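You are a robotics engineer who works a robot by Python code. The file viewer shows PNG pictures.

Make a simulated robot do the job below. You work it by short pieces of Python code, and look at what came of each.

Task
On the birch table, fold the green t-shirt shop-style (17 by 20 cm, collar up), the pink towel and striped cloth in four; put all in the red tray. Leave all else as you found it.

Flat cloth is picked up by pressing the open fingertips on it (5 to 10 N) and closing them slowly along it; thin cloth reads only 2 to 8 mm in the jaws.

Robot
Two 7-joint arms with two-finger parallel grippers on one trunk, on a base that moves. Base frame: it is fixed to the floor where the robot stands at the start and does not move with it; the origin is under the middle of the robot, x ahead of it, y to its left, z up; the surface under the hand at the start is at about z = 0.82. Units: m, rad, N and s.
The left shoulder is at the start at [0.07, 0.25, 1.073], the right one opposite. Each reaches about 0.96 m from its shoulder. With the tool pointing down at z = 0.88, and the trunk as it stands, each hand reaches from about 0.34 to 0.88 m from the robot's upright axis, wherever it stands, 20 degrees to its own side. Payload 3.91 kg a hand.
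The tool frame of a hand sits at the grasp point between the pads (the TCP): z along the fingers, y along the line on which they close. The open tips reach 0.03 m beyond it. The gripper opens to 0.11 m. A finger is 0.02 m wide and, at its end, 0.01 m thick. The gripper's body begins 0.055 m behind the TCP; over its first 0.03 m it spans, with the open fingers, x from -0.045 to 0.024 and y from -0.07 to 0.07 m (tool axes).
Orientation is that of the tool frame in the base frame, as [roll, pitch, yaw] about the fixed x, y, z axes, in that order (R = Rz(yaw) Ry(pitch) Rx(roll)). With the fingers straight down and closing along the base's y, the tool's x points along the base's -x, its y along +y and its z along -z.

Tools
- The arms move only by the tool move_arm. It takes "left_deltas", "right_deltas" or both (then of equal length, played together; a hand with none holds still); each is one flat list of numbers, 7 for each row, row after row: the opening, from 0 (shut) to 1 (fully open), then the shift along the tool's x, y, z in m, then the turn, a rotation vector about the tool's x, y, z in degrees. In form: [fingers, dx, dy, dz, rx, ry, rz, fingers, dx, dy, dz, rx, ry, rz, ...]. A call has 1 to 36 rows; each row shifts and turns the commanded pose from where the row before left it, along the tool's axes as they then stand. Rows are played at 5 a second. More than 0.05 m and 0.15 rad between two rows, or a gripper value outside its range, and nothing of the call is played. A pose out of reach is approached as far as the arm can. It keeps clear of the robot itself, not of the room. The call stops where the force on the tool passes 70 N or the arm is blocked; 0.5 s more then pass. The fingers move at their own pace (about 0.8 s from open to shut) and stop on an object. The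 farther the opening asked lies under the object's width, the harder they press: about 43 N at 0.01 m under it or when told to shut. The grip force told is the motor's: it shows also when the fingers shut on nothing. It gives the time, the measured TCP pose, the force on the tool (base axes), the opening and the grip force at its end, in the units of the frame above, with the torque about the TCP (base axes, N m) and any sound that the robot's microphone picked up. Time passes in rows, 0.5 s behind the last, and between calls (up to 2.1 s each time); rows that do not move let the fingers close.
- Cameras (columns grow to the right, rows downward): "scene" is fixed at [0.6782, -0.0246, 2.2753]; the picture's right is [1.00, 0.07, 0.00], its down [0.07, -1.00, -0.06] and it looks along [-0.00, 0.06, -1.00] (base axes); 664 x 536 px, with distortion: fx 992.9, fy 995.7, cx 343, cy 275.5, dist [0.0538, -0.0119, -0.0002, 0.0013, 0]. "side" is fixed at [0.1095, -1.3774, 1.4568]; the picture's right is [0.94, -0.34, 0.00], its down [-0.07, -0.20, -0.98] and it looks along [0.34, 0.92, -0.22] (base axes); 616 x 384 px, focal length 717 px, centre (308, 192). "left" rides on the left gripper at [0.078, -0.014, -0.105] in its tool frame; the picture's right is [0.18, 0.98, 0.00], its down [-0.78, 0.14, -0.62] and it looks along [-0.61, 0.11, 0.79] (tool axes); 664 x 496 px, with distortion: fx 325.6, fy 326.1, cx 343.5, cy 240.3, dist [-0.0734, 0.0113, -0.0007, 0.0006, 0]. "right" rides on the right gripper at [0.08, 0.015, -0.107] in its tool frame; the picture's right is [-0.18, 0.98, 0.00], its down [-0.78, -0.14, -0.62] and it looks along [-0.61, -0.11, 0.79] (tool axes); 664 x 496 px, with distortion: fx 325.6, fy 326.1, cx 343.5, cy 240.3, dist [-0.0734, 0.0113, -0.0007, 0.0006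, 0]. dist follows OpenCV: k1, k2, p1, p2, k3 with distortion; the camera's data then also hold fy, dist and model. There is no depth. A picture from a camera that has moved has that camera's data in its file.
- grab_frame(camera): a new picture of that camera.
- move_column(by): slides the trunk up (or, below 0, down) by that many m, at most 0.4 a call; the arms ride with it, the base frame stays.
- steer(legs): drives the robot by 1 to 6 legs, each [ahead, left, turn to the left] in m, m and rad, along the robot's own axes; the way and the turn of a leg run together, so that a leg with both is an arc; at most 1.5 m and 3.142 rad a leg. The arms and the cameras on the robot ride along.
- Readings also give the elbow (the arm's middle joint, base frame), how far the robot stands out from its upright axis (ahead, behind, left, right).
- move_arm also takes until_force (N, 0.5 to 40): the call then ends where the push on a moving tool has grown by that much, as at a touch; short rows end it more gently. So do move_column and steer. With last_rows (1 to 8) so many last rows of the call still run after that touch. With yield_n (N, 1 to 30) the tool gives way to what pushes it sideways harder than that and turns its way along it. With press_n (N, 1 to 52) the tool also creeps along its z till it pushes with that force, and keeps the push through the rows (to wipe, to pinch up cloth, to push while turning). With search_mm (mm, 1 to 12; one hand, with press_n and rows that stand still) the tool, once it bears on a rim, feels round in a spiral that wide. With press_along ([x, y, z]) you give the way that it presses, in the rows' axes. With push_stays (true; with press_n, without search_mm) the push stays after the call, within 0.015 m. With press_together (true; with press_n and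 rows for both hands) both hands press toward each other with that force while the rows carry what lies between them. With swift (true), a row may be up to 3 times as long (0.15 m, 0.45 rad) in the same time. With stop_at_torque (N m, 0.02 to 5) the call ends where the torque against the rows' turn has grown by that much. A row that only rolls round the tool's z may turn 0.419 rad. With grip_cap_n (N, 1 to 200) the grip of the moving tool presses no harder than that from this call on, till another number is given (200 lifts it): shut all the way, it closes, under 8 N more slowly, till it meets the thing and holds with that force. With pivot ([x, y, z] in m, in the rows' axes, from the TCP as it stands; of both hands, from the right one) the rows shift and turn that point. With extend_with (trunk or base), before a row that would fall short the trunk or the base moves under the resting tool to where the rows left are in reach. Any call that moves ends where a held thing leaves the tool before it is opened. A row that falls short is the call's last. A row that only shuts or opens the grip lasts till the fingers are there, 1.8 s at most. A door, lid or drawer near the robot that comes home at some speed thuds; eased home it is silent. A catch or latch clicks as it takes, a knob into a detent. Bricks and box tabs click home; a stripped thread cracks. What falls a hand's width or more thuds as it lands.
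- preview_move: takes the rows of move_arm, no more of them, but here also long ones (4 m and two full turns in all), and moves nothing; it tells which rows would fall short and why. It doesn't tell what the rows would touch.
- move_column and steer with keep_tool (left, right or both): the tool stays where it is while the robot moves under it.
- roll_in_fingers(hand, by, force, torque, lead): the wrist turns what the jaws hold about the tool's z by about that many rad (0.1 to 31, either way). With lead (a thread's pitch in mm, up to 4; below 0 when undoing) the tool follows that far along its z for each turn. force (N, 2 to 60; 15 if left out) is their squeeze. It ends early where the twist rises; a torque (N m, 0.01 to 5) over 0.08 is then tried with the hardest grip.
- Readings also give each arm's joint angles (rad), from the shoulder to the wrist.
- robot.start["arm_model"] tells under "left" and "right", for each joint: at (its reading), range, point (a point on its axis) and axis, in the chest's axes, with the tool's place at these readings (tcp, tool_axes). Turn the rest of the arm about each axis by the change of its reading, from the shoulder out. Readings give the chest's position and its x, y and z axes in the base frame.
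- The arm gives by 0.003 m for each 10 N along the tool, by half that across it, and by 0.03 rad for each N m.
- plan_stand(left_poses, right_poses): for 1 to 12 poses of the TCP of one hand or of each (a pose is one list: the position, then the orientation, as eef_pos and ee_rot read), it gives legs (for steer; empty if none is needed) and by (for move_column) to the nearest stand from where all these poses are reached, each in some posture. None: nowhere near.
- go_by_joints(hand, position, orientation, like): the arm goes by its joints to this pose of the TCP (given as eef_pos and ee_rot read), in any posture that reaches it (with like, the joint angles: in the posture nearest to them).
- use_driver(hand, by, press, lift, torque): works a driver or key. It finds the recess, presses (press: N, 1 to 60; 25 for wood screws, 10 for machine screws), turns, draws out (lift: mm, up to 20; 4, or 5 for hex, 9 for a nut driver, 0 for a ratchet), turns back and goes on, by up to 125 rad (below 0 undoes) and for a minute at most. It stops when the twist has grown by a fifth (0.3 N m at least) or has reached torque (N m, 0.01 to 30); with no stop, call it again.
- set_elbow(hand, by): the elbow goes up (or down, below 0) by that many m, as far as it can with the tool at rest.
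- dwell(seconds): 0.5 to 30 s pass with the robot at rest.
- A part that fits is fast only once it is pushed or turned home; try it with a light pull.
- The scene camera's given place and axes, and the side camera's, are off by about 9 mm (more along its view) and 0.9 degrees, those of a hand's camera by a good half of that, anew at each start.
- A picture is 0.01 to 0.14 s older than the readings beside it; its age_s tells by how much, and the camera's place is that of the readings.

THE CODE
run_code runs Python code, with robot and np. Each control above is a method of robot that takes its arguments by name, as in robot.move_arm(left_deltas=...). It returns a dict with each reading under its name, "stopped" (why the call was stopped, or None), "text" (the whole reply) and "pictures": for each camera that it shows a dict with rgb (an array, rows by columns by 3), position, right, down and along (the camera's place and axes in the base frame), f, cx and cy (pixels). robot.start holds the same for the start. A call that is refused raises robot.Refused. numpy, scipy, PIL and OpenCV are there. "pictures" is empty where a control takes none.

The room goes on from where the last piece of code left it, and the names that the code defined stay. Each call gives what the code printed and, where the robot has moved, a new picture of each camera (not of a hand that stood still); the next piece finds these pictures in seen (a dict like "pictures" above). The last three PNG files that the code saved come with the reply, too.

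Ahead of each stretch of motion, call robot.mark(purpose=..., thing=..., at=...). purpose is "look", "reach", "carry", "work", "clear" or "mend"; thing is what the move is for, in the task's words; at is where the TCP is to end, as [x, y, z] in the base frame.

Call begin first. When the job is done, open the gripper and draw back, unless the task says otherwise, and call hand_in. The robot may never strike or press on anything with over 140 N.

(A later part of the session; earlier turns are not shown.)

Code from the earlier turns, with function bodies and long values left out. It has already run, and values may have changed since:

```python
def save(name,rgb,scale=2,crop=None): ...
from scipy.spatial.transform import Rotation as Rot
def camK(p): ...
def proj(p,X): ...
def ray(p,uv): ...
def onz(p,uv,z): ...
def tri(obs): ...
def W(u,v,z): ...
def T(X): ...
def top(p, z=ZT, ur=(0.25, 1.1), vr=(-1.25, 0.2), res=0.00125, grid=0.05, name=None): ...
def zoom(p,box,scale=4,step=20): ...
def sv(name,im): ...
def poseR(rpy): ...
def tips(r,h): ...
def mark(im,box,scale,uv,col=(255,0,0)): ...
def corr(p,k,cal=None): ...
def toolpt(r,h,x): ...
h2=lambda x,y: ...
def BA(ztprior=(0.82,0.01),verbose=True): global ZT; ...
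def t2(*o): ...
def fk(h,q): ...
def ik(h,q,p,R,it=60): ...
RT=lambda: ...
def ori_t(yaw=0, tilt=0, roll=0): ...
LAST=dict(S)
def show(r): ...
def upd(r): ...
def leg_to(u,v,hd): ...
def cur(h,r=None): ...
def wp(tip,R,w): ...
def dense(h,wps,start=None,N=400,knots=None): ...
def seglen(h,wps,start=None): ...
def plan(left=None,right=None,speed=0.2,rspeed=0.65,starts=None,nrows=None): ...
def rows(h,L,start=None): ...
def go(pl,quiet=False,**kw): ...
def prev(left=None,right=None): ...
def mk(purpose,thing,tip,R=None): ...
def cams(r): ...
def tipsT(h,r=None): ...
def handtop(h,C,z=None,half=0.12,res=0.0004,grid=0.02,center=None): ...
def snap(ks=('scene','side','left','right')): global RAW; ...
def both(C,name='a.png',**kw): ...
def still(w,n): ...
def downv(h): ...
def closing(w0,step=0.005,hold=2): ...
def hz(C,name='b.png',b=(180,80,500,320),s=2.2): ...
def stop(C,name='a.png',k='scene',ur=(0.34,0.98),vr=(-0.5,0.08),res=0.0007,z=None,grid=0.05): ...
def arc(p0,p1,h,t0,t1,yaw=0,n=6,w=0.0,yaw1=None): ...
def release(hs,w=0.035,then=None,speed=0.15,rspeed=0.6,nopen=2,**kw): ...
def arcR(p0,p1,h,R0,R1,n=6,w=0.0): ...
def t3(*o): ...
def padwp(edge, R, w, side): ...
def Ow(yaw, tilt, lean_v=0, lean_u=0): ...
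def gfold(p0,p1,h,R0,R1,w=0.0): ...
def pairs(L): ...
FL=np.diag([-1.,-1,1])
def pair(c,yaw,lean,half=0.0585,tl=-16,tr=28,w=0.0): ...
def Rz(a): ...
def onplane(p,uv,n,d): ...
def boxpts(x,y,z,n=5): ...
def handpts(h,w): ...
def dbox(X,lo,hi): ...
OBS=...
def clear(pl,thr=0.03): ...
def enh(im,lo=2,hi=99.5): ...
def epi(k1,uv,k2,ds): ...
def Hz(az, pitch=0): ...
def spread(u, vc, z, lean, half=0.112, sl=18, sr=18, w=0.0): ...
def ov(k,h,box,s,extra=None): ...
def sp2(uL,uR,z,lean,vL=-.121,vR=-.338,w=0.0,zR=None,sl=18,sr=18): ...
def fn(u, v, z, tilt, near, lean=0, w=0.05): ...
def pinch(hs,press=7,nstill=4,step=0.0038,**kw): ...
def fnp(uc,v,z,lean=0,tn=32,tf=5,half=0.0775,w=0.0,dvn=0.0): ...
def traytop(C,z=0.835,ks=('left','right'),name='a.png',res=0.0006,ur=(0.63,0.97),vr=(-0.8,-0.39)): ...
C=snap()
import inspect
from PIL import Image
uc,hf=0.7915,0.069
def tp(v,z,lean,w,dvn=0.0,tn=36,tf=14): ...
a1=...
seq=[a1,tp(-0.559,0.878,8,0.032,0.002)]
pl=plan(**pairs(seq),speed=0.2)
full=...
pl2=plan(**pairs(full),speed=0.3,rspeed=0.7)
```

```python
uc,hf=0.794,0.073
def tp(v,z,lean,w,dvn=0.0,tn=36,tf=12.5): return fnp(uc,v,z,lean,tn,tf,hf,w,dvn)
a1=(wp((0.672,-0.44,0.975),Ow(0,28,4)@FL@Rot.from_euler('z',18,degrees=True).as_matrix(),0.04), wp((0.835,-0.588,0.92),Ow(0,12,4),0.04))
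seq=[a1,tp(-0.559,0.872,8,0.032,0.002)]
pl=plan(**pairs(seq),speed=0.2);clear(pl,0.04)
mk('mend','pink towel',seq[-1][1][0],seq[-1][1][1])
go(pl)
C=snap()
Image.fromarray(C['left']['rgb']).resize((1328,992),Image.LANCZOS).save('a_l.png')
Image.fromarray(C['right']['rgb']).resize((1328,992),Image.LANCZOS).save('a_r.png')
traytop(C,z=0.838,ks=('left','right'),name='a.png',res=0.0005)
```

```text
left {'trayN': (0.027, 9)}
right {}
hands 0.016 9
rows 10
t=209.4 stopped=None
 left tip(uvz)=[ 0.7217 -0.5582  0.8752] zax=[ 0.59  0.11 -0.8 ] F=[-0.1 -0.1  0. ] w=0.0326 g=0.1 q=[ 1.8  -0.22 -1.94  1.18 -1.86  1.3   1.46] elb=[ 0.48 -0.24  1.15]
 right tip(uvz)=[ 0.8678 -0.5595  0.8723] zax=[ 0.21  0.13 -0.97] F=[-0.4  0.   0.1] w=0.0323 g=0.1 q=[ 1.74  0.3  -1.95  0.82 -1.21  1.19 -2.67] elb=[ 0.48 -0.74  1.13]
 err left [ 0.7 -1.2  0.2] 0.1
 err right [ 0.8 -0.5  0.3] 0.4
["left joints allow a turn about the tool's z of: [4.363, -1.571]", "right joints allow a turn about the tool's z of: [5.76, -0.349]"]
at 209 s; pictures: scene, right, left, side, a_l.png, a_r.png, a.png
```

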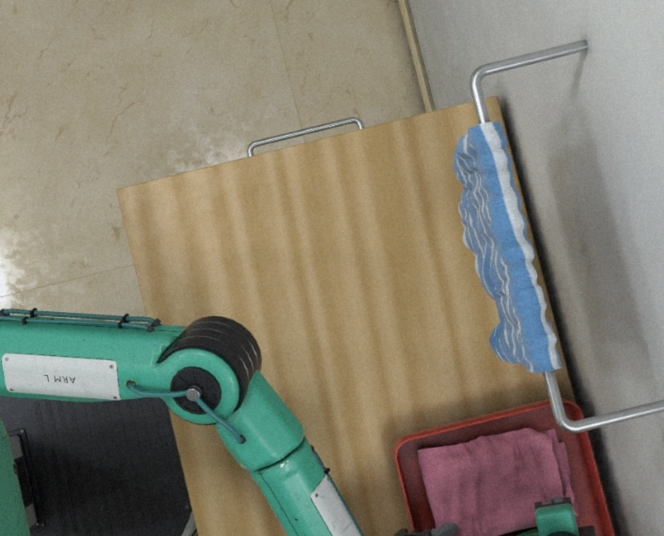

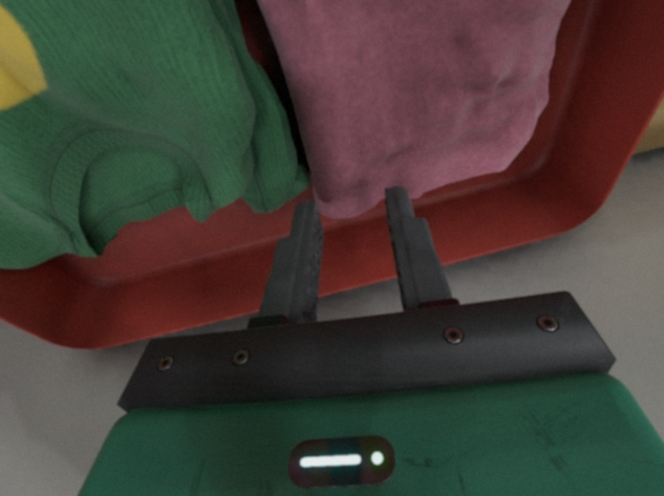

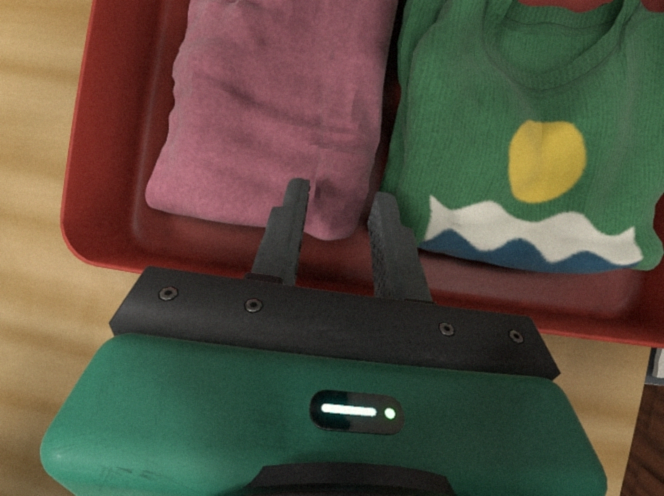

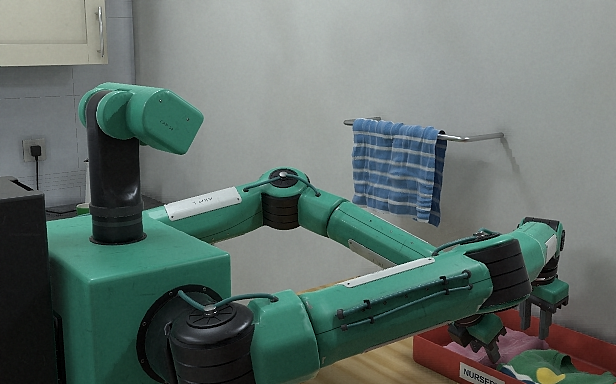

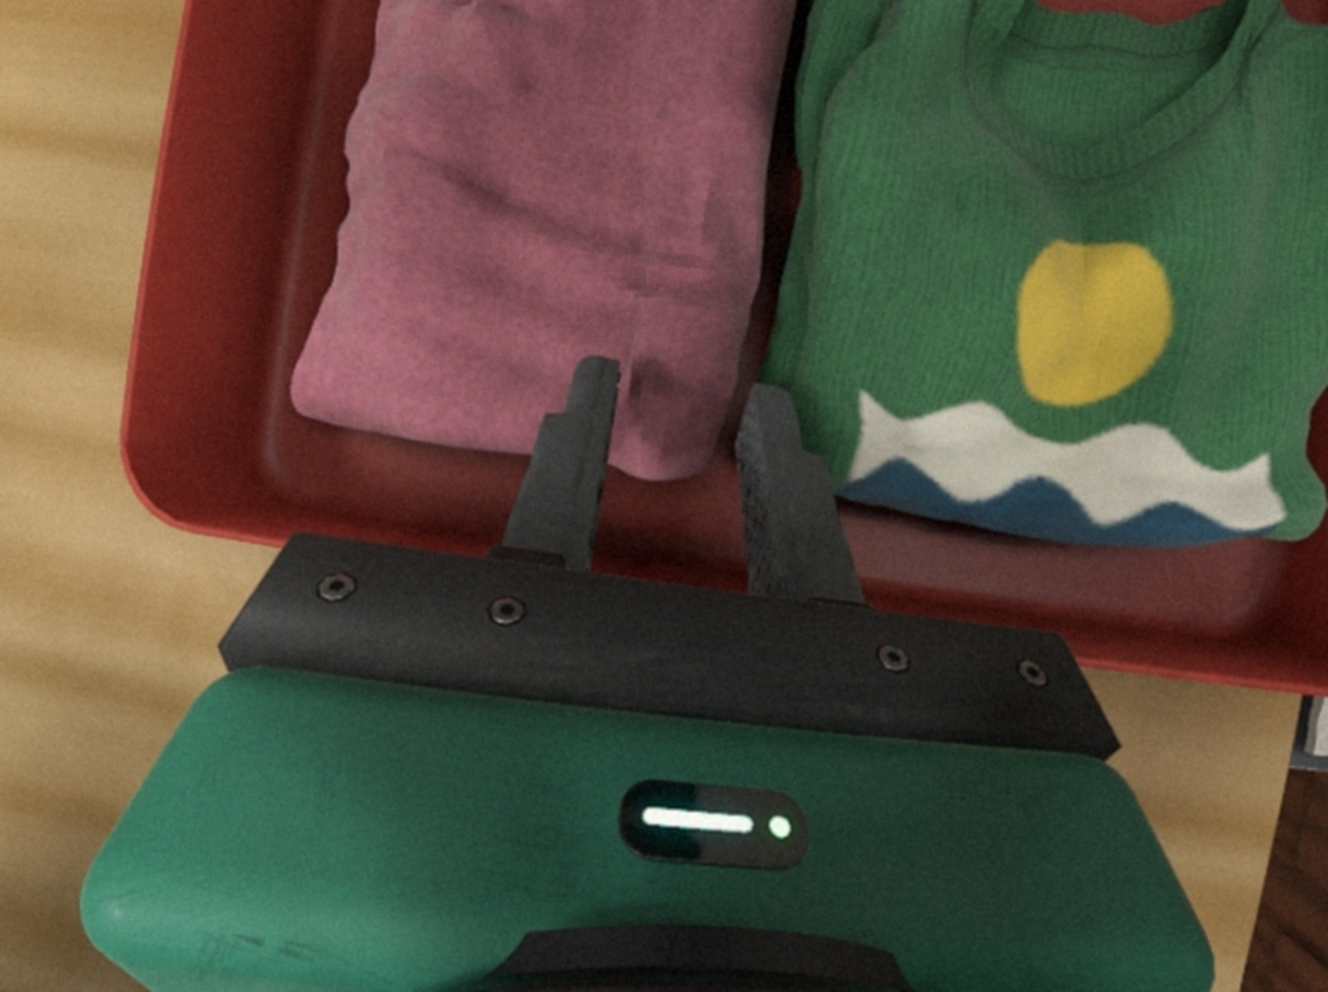

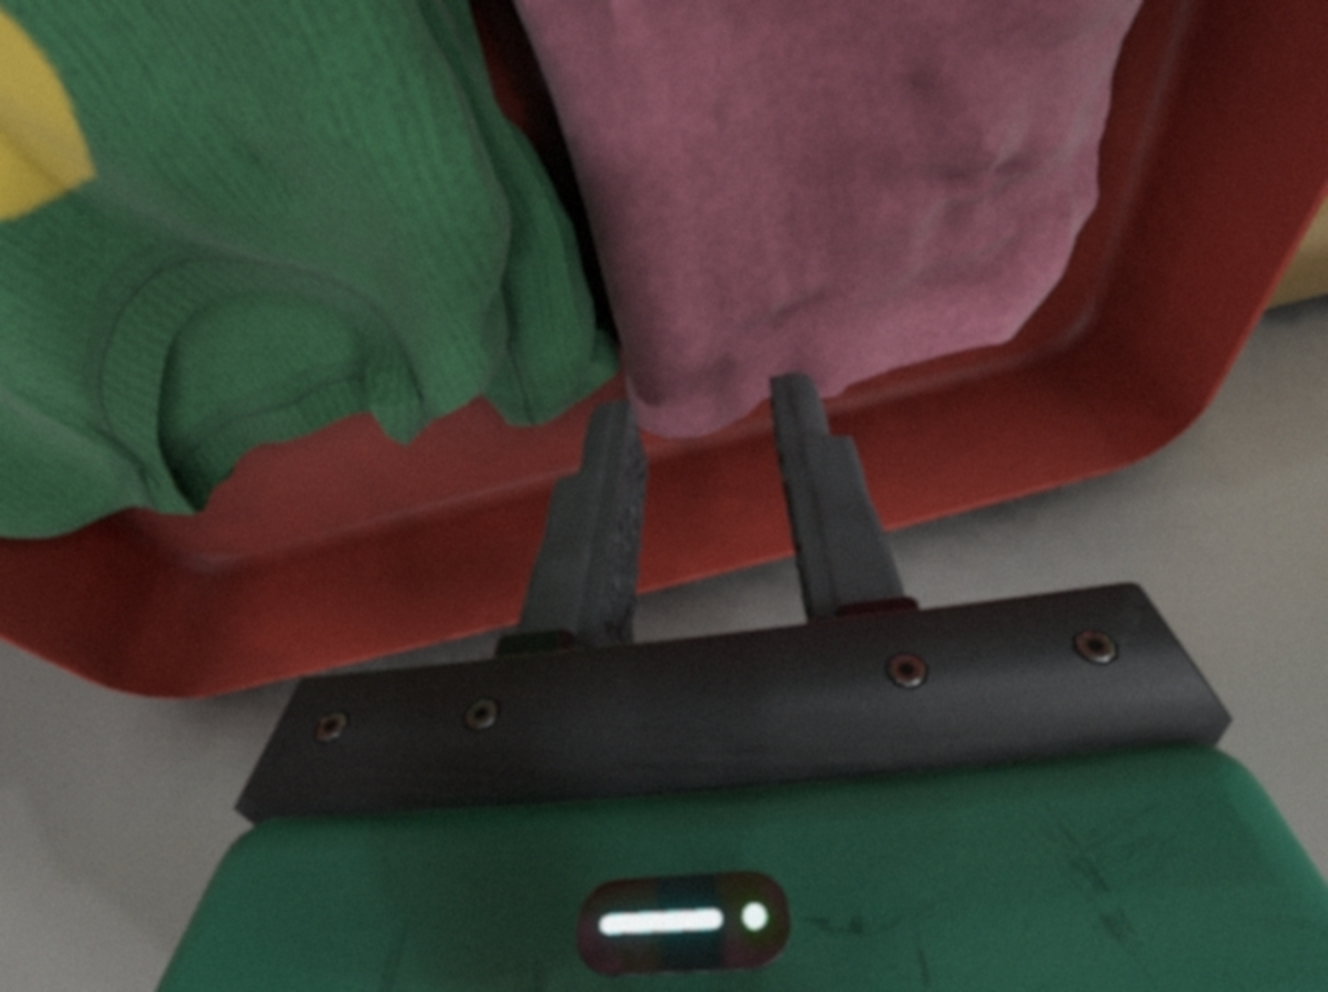

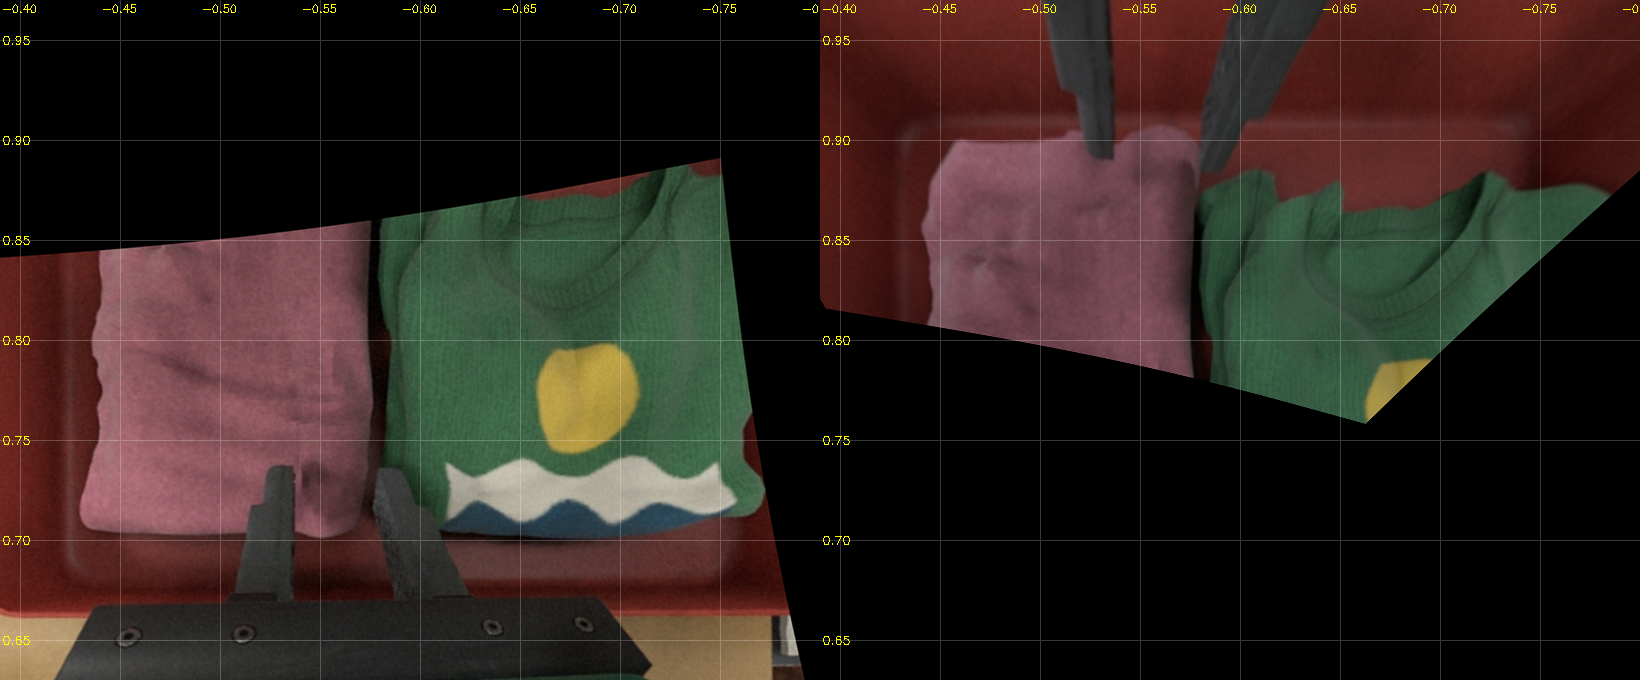

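```python
n,f=tp(-0.5595,0.836,8,0.032,0.001)
n=(n[0]+np.array([0.002,0,0.001]),n[1],n[2]);f=(f[0]+np.array([0.004,0,0]),f[1],f[2])
pl=plan(left=[n],right=[f],speed=0.07);clear(pl,0.03)
mk('mend','pink towel',f[0],f[1])
r=go(pl)
if not r['stopped']:
    r=pinch({'left':1,'right':-1},press=6)
C=snap()
Image.fromarray(np.hstack([C['left']['rgb'],C['right']['rgb']])).resize((1992,744),Image.LANCZOS).save('a.png')
```

```text
left {'trayN': (0.008, 3)}
right {}
hands 0.017 0
rows 4
t=210.7 stopped=None
 left tip(uvz)=[ 0.7227 -0.5577  0.8411] zax=[ 0.59  0.11 -0.8 ] F=[0.4 0.6 2.5] w=0.0326 g=0.5 q=[ 1.75 -0.23 -1.98  1.16 -1.9   1.27  1.48] elb=[ 0.48 -0.25  1.13]
 right tip(uvz)=[ 0.8712 -0.5596  0.8365] zax=[ 0.22  0.14 -0.96] F=[-0.2  0.3  1.2] w=0.0323 g=0.1 q=[ 1.69  0.3  -1.95  0.81 -1.22  1.13 -2.67] elb=[ 0.48 -0.73  1.11]
 err left [-0.3  0.8  1.1] 0.2
 err right [ 0.2 -0.1  0.5] 0.6
["left joints allow a turn about the tool's z of: [4.363, -1.571]", "right joints allow a turn about the tool's z of: [5.76, -0.349]"]
t=213.6 stopped=None
 left tip(uvz)=[ 0.725  -0.5702  0.8401] zax=[ 0.59  0.11 -0.8 ] F=[ 1.1  3.  10.7] w=0.0090 g=43.1 q=[ 1.73 -0.27 -1.97  1.1  -1.9   1.26  1.46] elb=[ 0.47 -0.26  1.13]
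 right tip(uvz)=[ 0.8721 -0.5706  0.8314] zax=[ 0.22  0.15 -0.96] F=[-0.8  1.6  7.3] w=0.0090 g=17.8 q=[ 1.67  0.31 -1.94  0.79 -1.22  1.13 -2.7 ] elb=[ 0.48 -0.74  1.1 ]
at 214 s; pictures: scene, right, left, side, a.png
```

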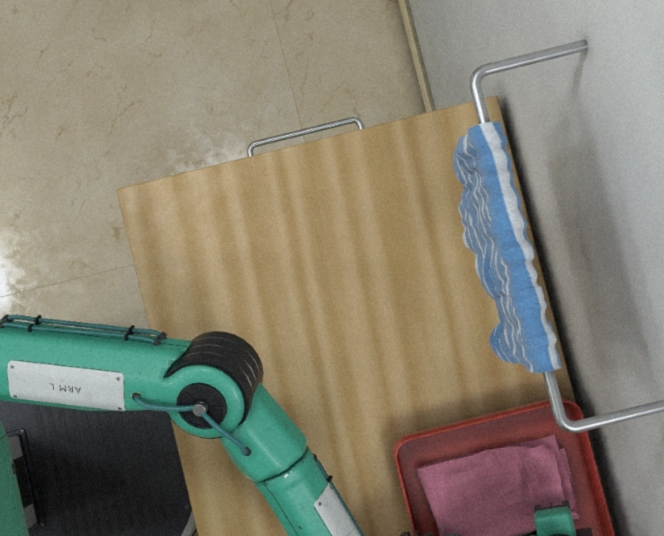

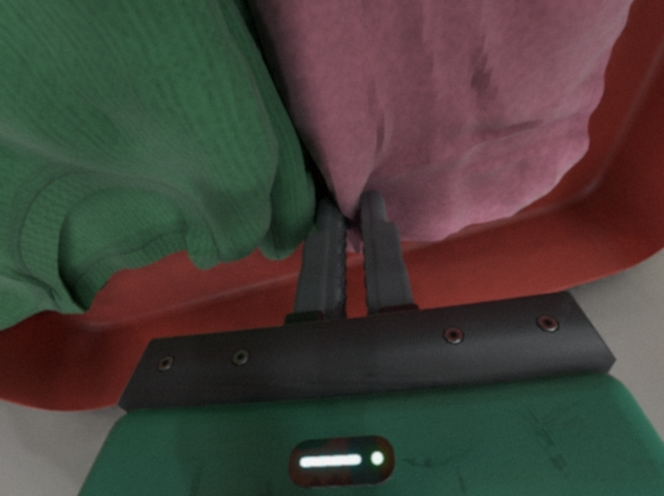

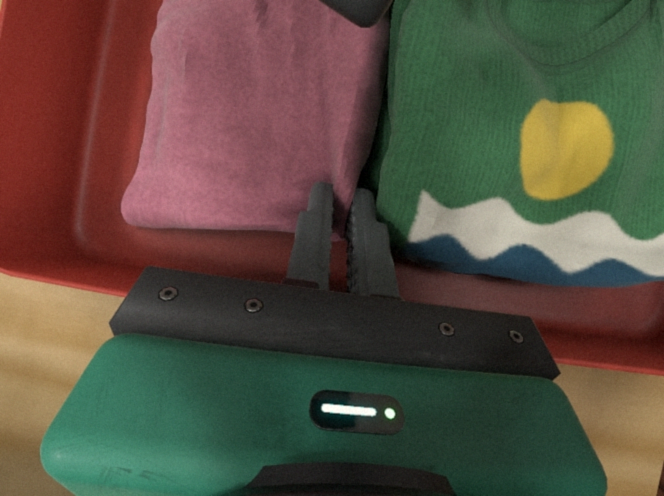

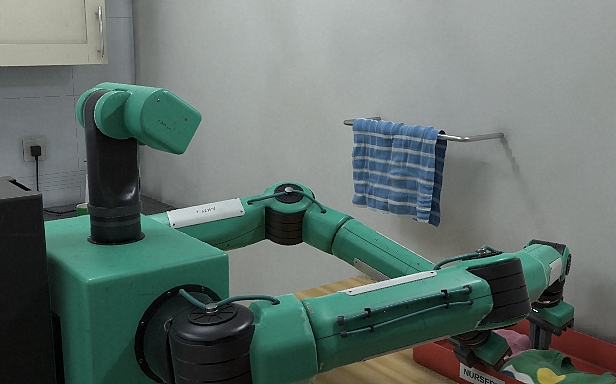

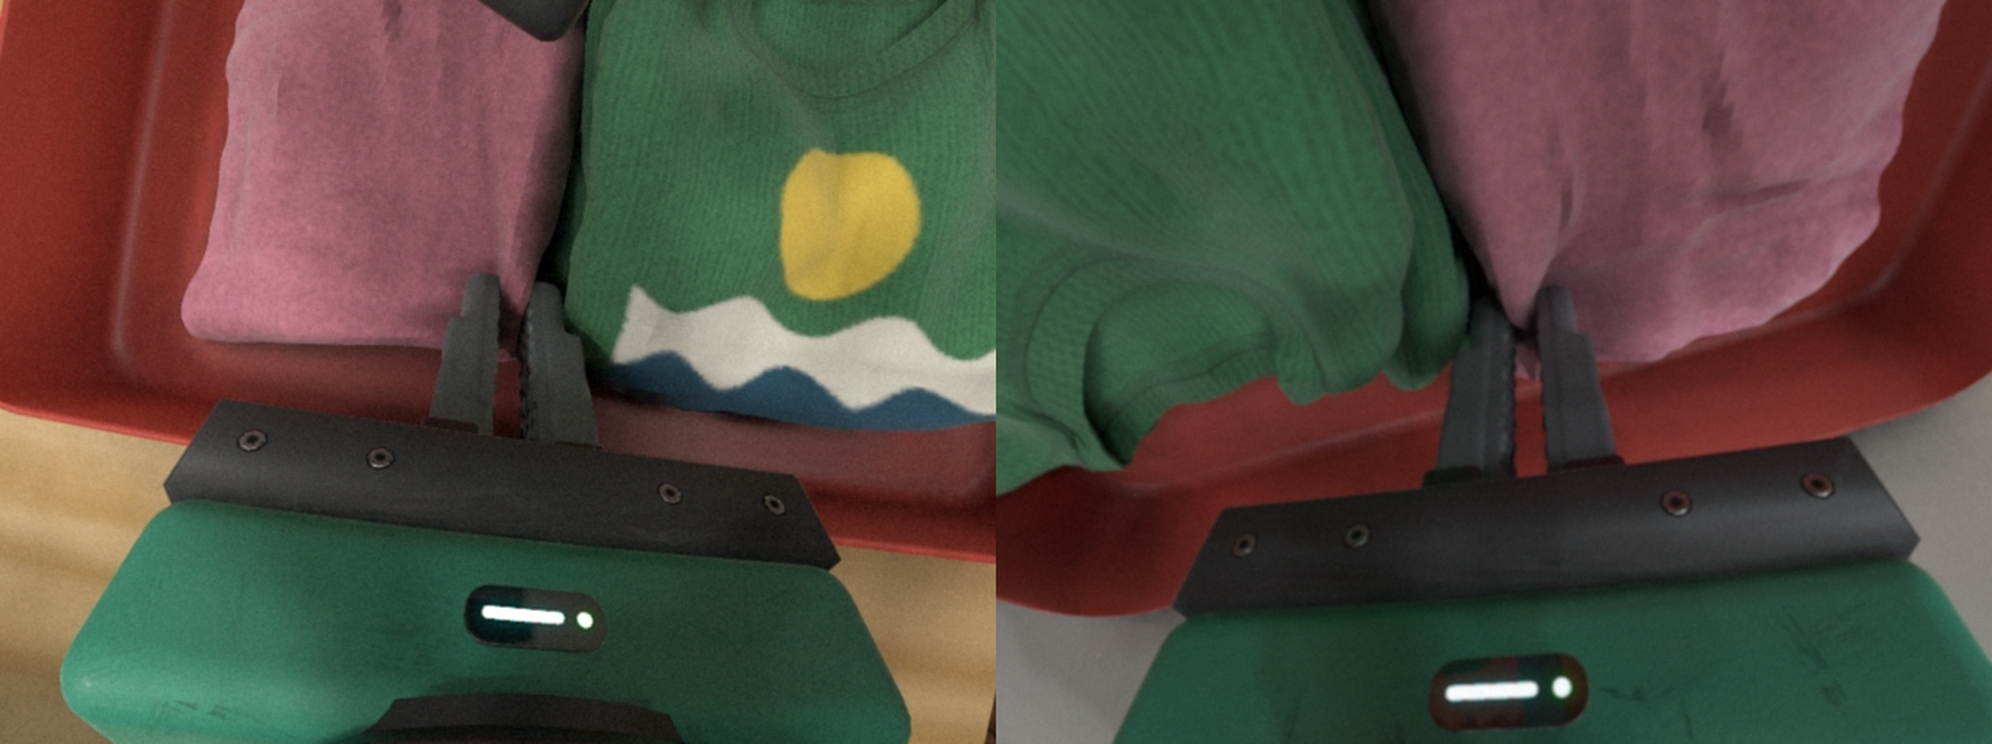

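```python
uc,hf=0.7975,0.0745
seq=[tp(-0.560,0.875,5,0.0)]
pl=plan(**pairs(seq),speed=0.1)
mk('mend','pink towel',seq[-1][1][0],seq[-1][1][1])
r=go(pl)
C=snap()
Image.fromarray(np.hstack([C['left']['rgb'],C['right']['rgb']])).resize((1992,744),Image.LANCZOS).save('a.png')
```

```text
rows 4
t=214.8 stopped=None
 left tip(uvz)=[ 0.723  -0.5615  0.873 ] zax=[ 0.58  0.07 -0.81] F=[ 1.  -0.  -0.3] w=0.0080 g=39.2 q=[ 1.78 -0.2  -1.92  1.18 -1.87  1.26  1.47] elb=[ 0.48 -0.23  1.15]
 right tip(uvz)=[ 0.8726 -0.5621  0.8712] zax=[ 0.21  0.08 -0.97] F=[-1.3  0.1  0.1] w=0.0080 g=14.0 q=[ 1.73  0.26 -1.96  0.78 -1.24  1.22 -2.67] elb=[ 0.48 -0.72  1.13]
 err left [ 0.  -1.5 -5. ] 0.8
 err right [ 0.6 -2.1 -3.8] 0.7
["left joints allow a turn about the tool's z of: [4.363, -1.571]", "right joints allow a turn about the tool's z of: [5.76, -0.349]"]
at 215 s; pictures: scene, right, left, side, a.png
```

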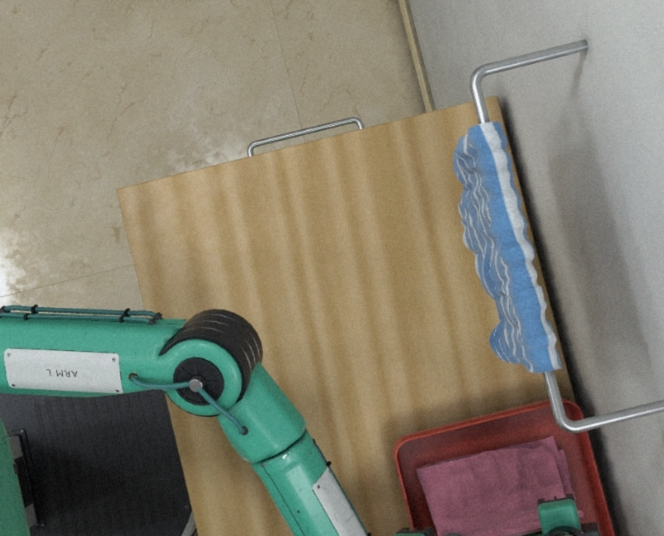

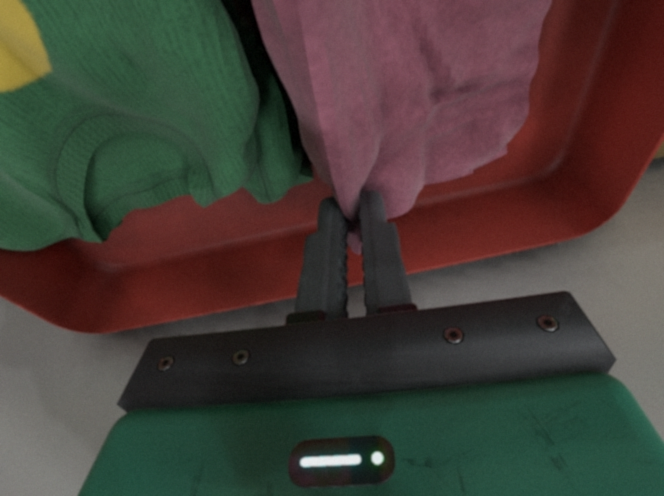

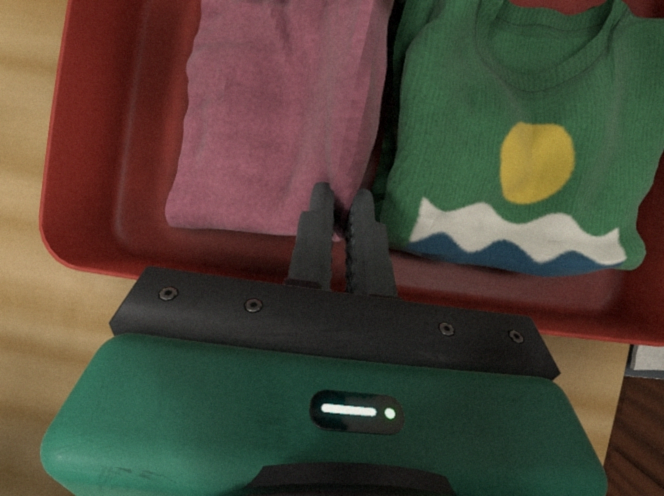

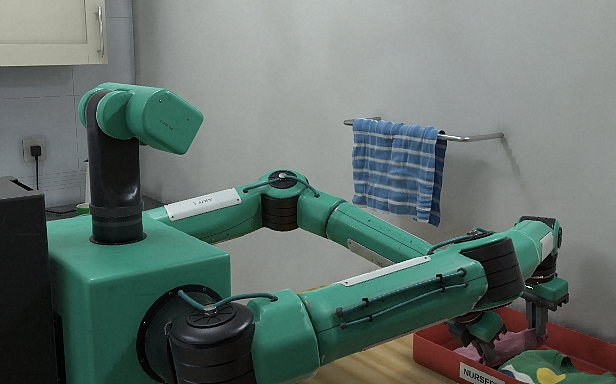

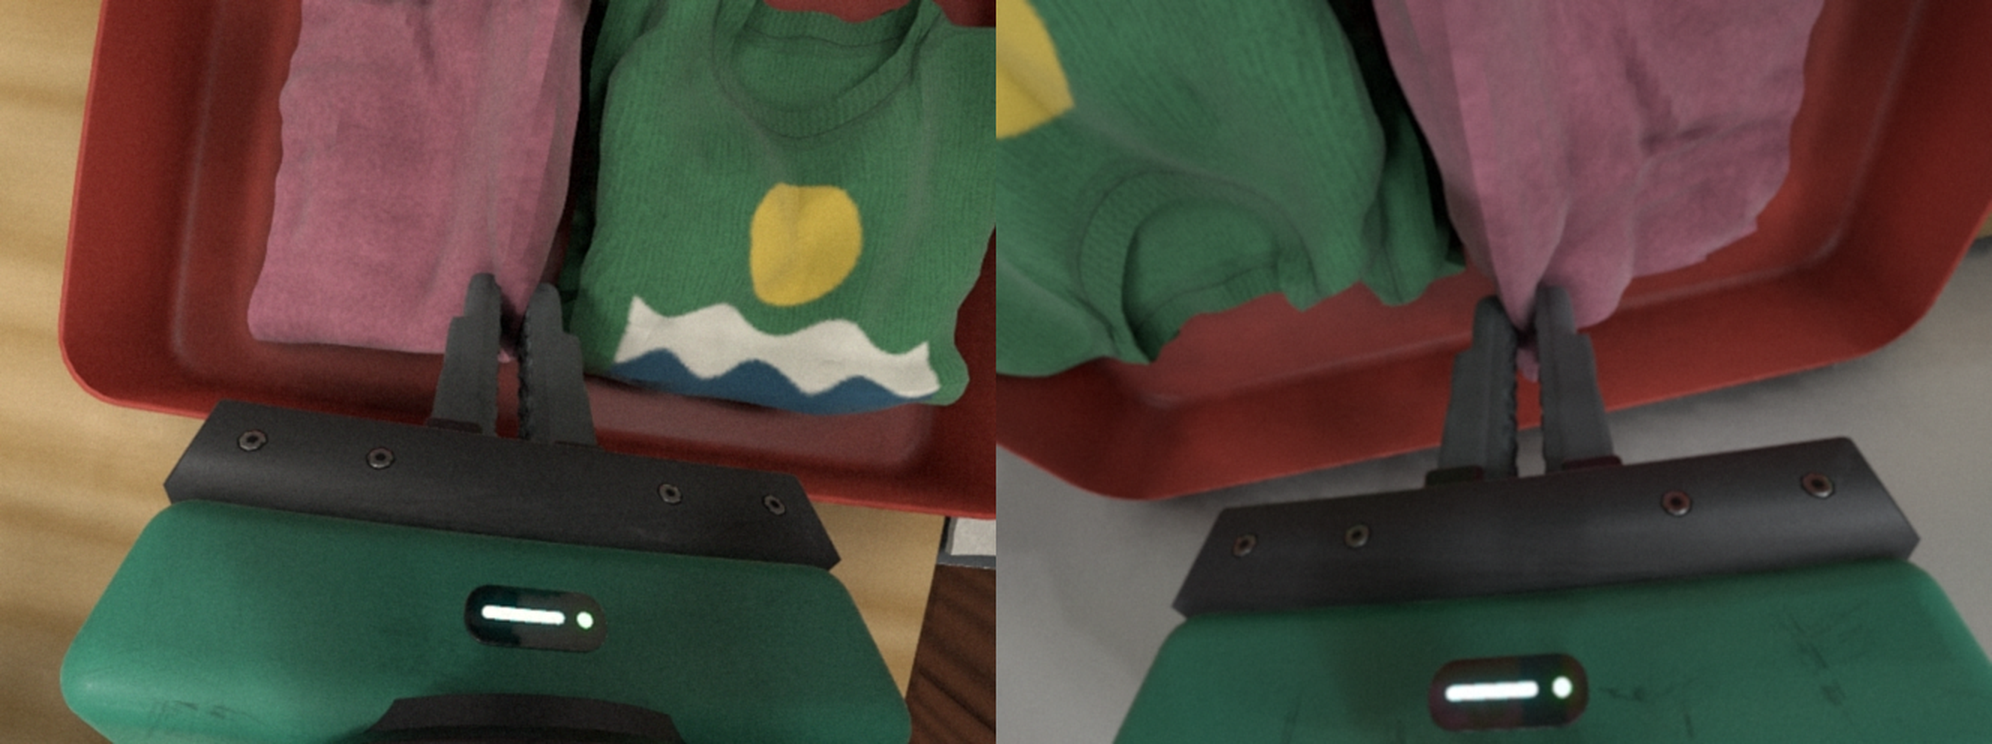

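```python
seq=[tp(-0.558,0.93,0,0.0),tp(-0.562,0.985,-4,0.0)]
pl=plan(**pairs(seq),speed=0.12);clear(pl,0.03)
mk('mend','pink towel',seq[-1][1][0],seq[-1][1][1])
r=go(pl)
C=snap()
Image.fromarray(np.hstack([C['left']['rgb'],C['right']['rgb']])).resize((1992,744),Image.LANCZOS).save('a.png')
sv('b.png',zoom(C['side'],(420,240,616,384),6,20))
```

```text
left {}
right {}
hands 0.017 0
rows 7
t=216.6 stopped=None
 left tip(uvz)=[ 0.7225 -0.5609  0.9884] zax=[ 0.59 -0.06 -0.8 ] F=[ 0.4 -0.2 -0.2] w=0.0077 g=39.0 q=[ 1.91 -0.1  -1.77  1.25 -1.8   1.27  1.46] elb=[ 0.47 -0.2   1.2 ]
 right tip(uvz)=[ 0.8721 -0.5613  0.9855] zax=[ 0.22 -0.07 -0.97] F=[-0.6  0.3 -0.5] w=0.0077 g=13.6 q=[ 1.87  0.17 -1.96  0.67 -1.28  1.43 -2.7 ] elb=[ 0.48 -0.69  1.18]
 err left [-0.5  1.1  0.4] 0.3
 err right [0.1 0.7 0.5] 0.0
["left joints allow a turn about the tool's z of: [0.175, -1.571]", "right joints allow a turn about the tool's z of: [5.76, -0.175]"]
at 217 s; pictures: scene, right, left, side, a.png, b.png
```

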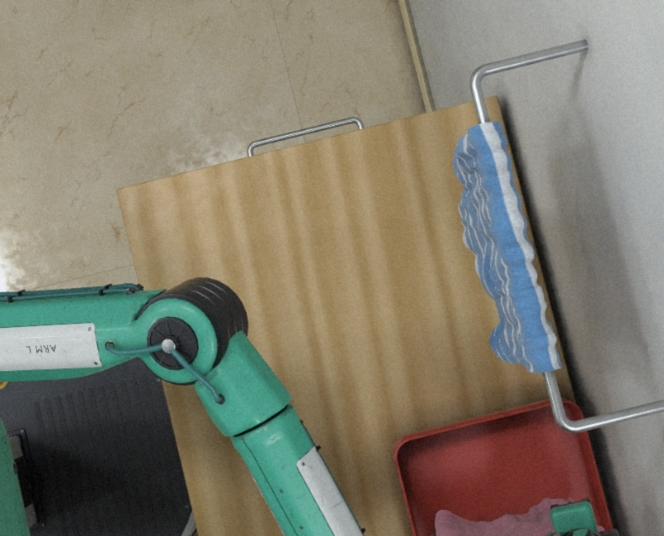

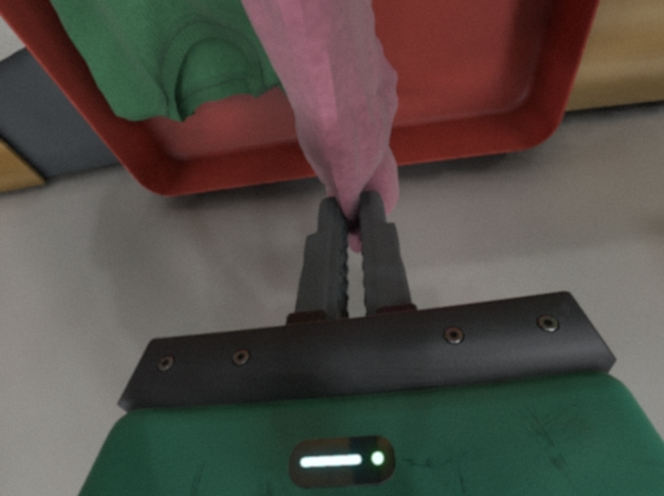

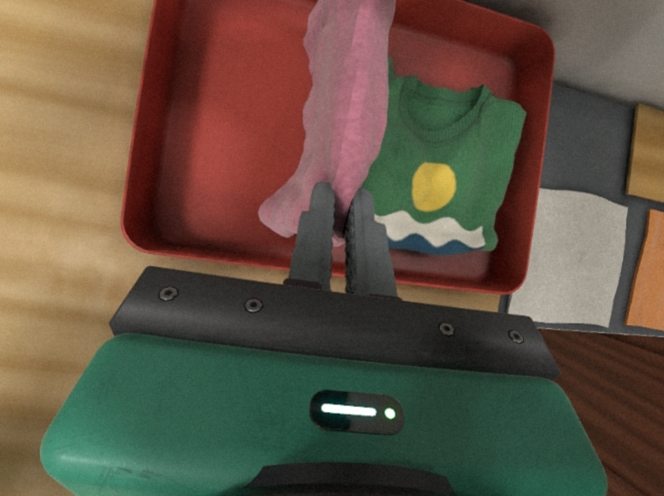

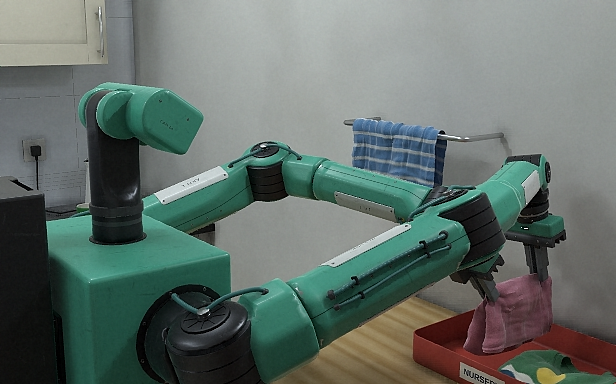

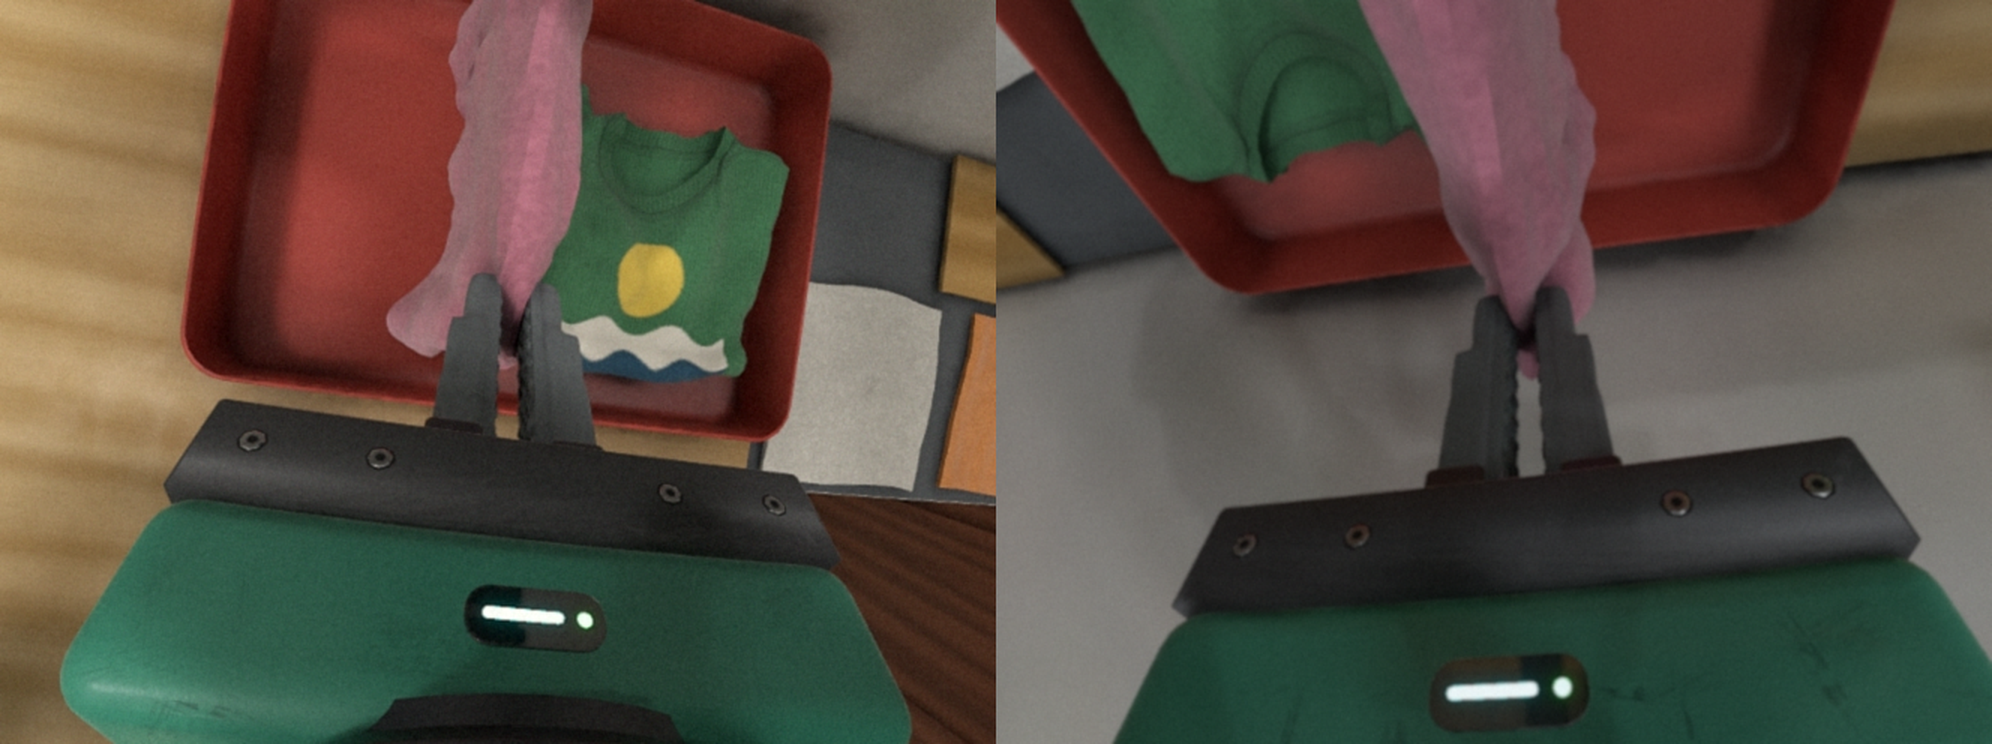

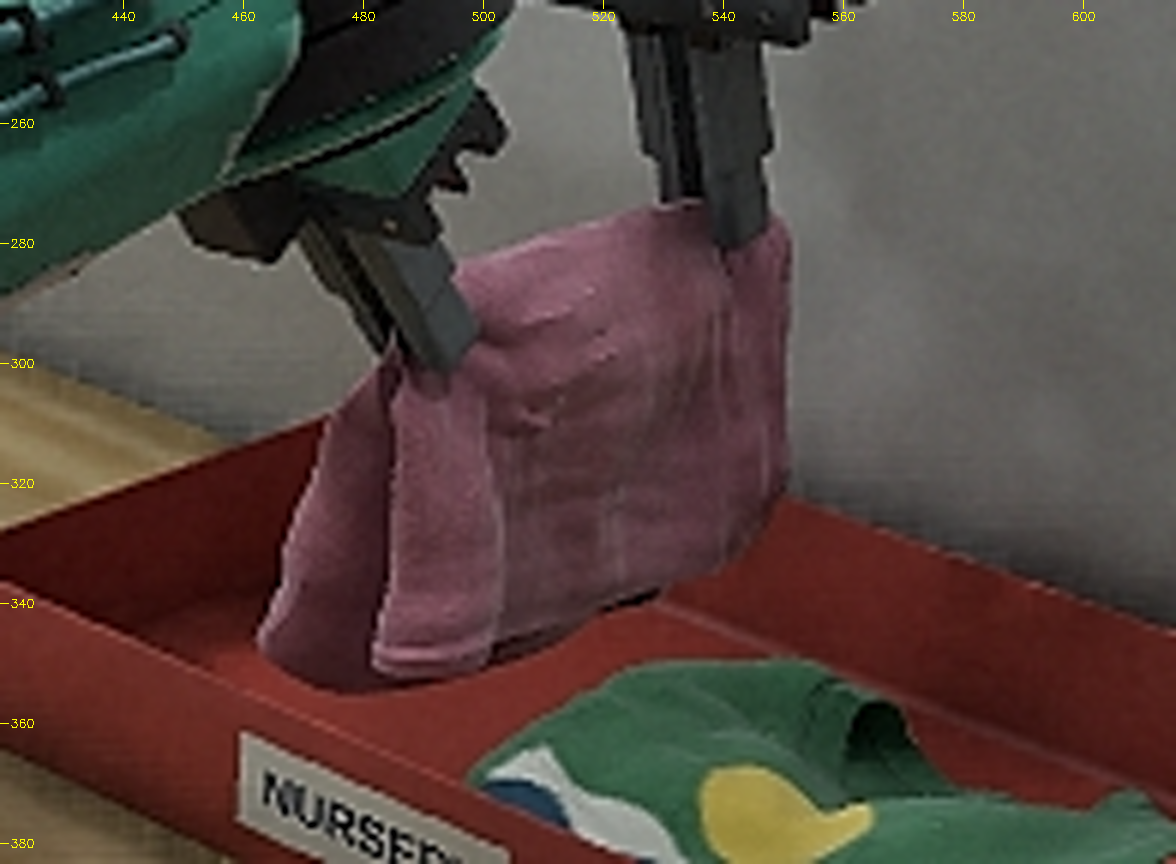

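```python
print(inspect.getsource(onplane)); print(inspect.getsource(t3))
def onv(p,uv,v):
    c,d=ray(p,uv);c=T(c);d=RT().T@d[0]
    return c+d*(v-c[1])/d[1]
for nm,uv,vs in [('-v near',(483,351),(-0.575,-0.585)),('-v near2',(500,349),(-0.575,-0.585)),('-v mid',(515,342),(-0.565,-0.575)),('-v mid2',(530,337),(-0.565,-0.575)),('-v far',(542,332),(-0.565,-0.575)),('+v corner',(462.5,346),(-0.51,-0.52)),('+v b',(478,354.5),(-0.535,-0.545)),('+v mid',(505,348),(-0.535,-0.545)),('+v mid2',(527,339.5),(-0.535,-0.545)),('ltip',(494,301),(-0.572,)),('rtip',(543,280),(-0.572,))]:
    print(nm,[np.round(onv(C['side'],uv,v),3) for v in vs])
print(t3((C['side'],(462.5,346)),(C['left'],(259,213))))
print(t3((C['side'],(462.5,346)),(C['scene'],(436,513))))
```

```text
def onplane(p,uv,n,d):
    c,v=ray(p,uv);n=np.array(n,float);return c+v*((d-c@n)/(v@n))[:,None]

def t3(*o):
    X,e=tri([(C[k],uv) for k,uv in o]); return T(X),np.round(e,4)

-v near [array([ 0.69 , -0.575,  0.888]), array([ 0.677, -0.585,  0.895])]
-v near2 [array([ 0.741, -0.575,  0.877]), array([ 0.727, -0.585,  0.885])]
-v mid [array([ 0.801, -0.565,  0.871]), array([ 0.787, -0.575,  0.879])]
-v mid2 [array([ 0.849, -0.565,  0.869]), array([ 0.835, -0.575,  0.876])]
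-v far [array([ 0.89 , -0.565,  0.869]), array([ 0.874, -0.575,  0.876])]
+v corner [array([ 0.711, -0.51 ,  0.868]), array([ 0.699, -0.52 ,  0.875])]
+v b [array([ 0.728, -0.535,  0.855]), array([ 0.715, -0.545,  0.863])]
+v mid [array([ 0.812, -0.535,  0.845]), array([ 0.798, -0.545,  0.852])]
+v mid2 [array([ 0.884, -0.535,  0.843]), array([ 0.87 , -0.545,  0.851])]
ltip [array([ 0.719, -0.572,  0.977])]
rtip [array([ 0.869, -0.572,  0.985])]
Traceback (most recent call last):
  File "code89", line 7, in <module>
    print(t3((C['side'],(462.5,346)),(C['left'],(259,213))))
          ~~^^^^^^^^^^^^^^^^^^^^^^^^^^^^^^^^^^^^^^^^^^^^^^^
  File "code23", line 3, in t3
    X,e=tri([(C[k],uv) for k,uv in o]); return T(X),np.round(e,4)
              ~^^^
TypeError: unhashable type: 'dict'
at 217 s; pictures: none, as the robot has not moved
```

```python
seq=[tp(-0.622,0.992,-10,0.0),tp(-0.612,0.968,-12,0.0),tp(-0.588,0.946,-13,0.0),tp(-0.553,0.929,-14,0.0),tp(-0.518,0.909,-15,0.0),tp(-0.488,0.880,-16,0.0,tn=34),tp(-0.464,0.848,-16,0.0,tn=33,tf=11)]
pl=plan(**pairs(seq),speed=0.11);clear(pl,0.03);prev(**pl)
for a,b in zip(pl['left'],pl['right']): print(np.round(a[0],3),np.round(b[0],3))
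```

```text
left {'trayN': (0.016, 14), 'trayL': (0.018, 14)}
right {'trayL': (0.021, 14)}
hands 0.013 14
every row is in reach
[ 0.723 -0.571  0.99 ] [ 0.872 -0.572  0.987]
[ 0.723 -0.591  0.993] [ 0.872 -0.591  0.99 ]
[ 0.723 -0.612  0.995] [ 0.872 -0.612  0.992]
[ 0.723 -0.619  0.985] [ 0.872 -0.619  0.982]
[ 0.723 -0.609  0.967] [ 0.872 -0.609  0.964]
[ 0.723 -0.594  0.953] [ 0.872 -0.594  0.95 ]
[ 0.723 -0.576  0.943] [ 0.872 -0.576  0.94 ]
[ 0.723 -0.557  0.934] [ 0.872 -0.557  0.931]
[ 0.723 -0.539  0.925] [ 0.872 -0.539  0.922]
[ 0.723 -0.521  0.914] [ 0.872 -0.521  0.911]
[ 0.723 -0.505  0.901] [ 0.872 -0.505  0.898]
[ 0.723 -0.491  0.886] [ 0.872 -0.491  0.883]
[ 0.723 -0.477  0.87 ] [ 0.872 -0.477  0.867]
[ 0.723 -0.468  0.857] [ 0.872 -0.468  0.854]
[ 0.723 -0.464  0.851] [ 0.872 -0.464  0.848]
at 218 s; pictures: scene, side
```

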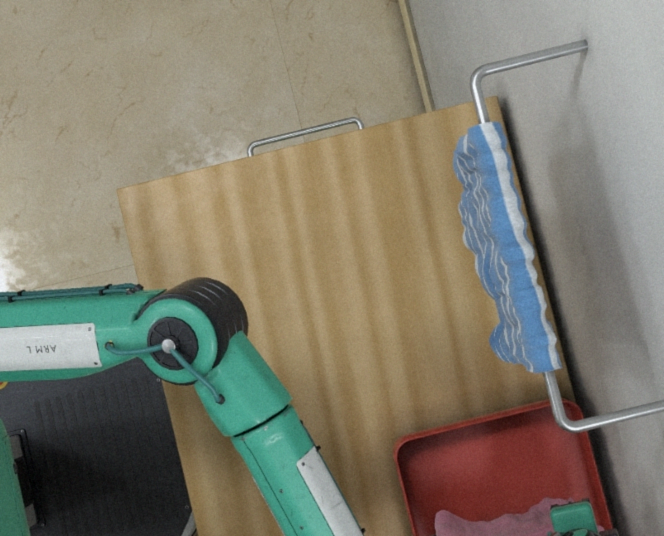

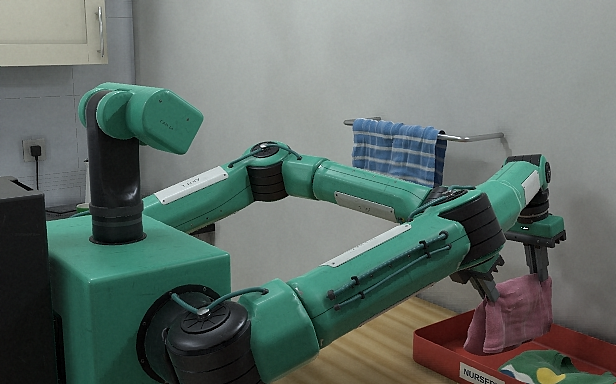

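```python
uc=0.796
seq=[tp(-0.622,0.992,-9,0.0),tp(-0.612,0.968,-11,0.0),tp(-0.588,0.946,-12,0.0),tp(-0.553,0.929,-13,0.0),tp(-0.518,0.909,-14,0.0),tp(-0.488,0.880,-14,0.0,tn=35,tf=11.5),tp(-0.466,0.850,-14,0.0,tn=34.5,tf=11)]
pl=plan(**pairs(seq),speed=0.11);clear(pl,0.03)
mk('mend','pink towel',seq[-1][1][0],seq[-1][1][1])
r=go(pl)
C=snap()
Image.fromarray(np.hstack([C['left']['rgb'],C['right']['rgb']])).resize((1992,744),Image.LANCZOS).save('a.png')
sv('b.png',zoom(C['side'],(420,240,616,384),6,20))
traytop(C,z=0.835,ks=('left','right'),name='c.png',res=0.0005)
```

```text
left {'trayN': (0.015, 14), 'trayL': (0.021, 14)}
right {'trayL': (0.025, 14)}
hands 0.016 14
rows 15
t=222.0 stopped=None
 left tip(uvz)=[ 0.7213 -0.4665  0.8534] zax=[ 0.57 -0.2  -0.8 ] F=[1.2 0.4 0.4] w=0.0077 g=38.3 q=[ 1.74  0.18 -1.89  1.57 -2.05  1.01  1.7 ] elb=[ 0.49 -0.08  1.13]
 right tip(uvz)=[ 0.8712 -0.4646  0.8497] zax=[ 0.2  -0.23 -0.95] F=[-1.7  0.2  0.1] w=0.0074 g=12.3 q=[ 1.66 -0.12 -2.08  0.44 -1.37  1.38 -2.62] elb=[ 0.49 -0.57  1.1 ]
 err left [-0.2 -0.5  0.4] 0.3
 err right [ 0.7  1.4 -0.3] 0.4
["left joints allow a turn about the tool's z of: [0.349, -2.094]", "right joints allow a turn about the tool's z of: [5.585, -0.349]"]
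at 222 s; pictures: scene, right, left, side, a.png, b.png, c.png
```

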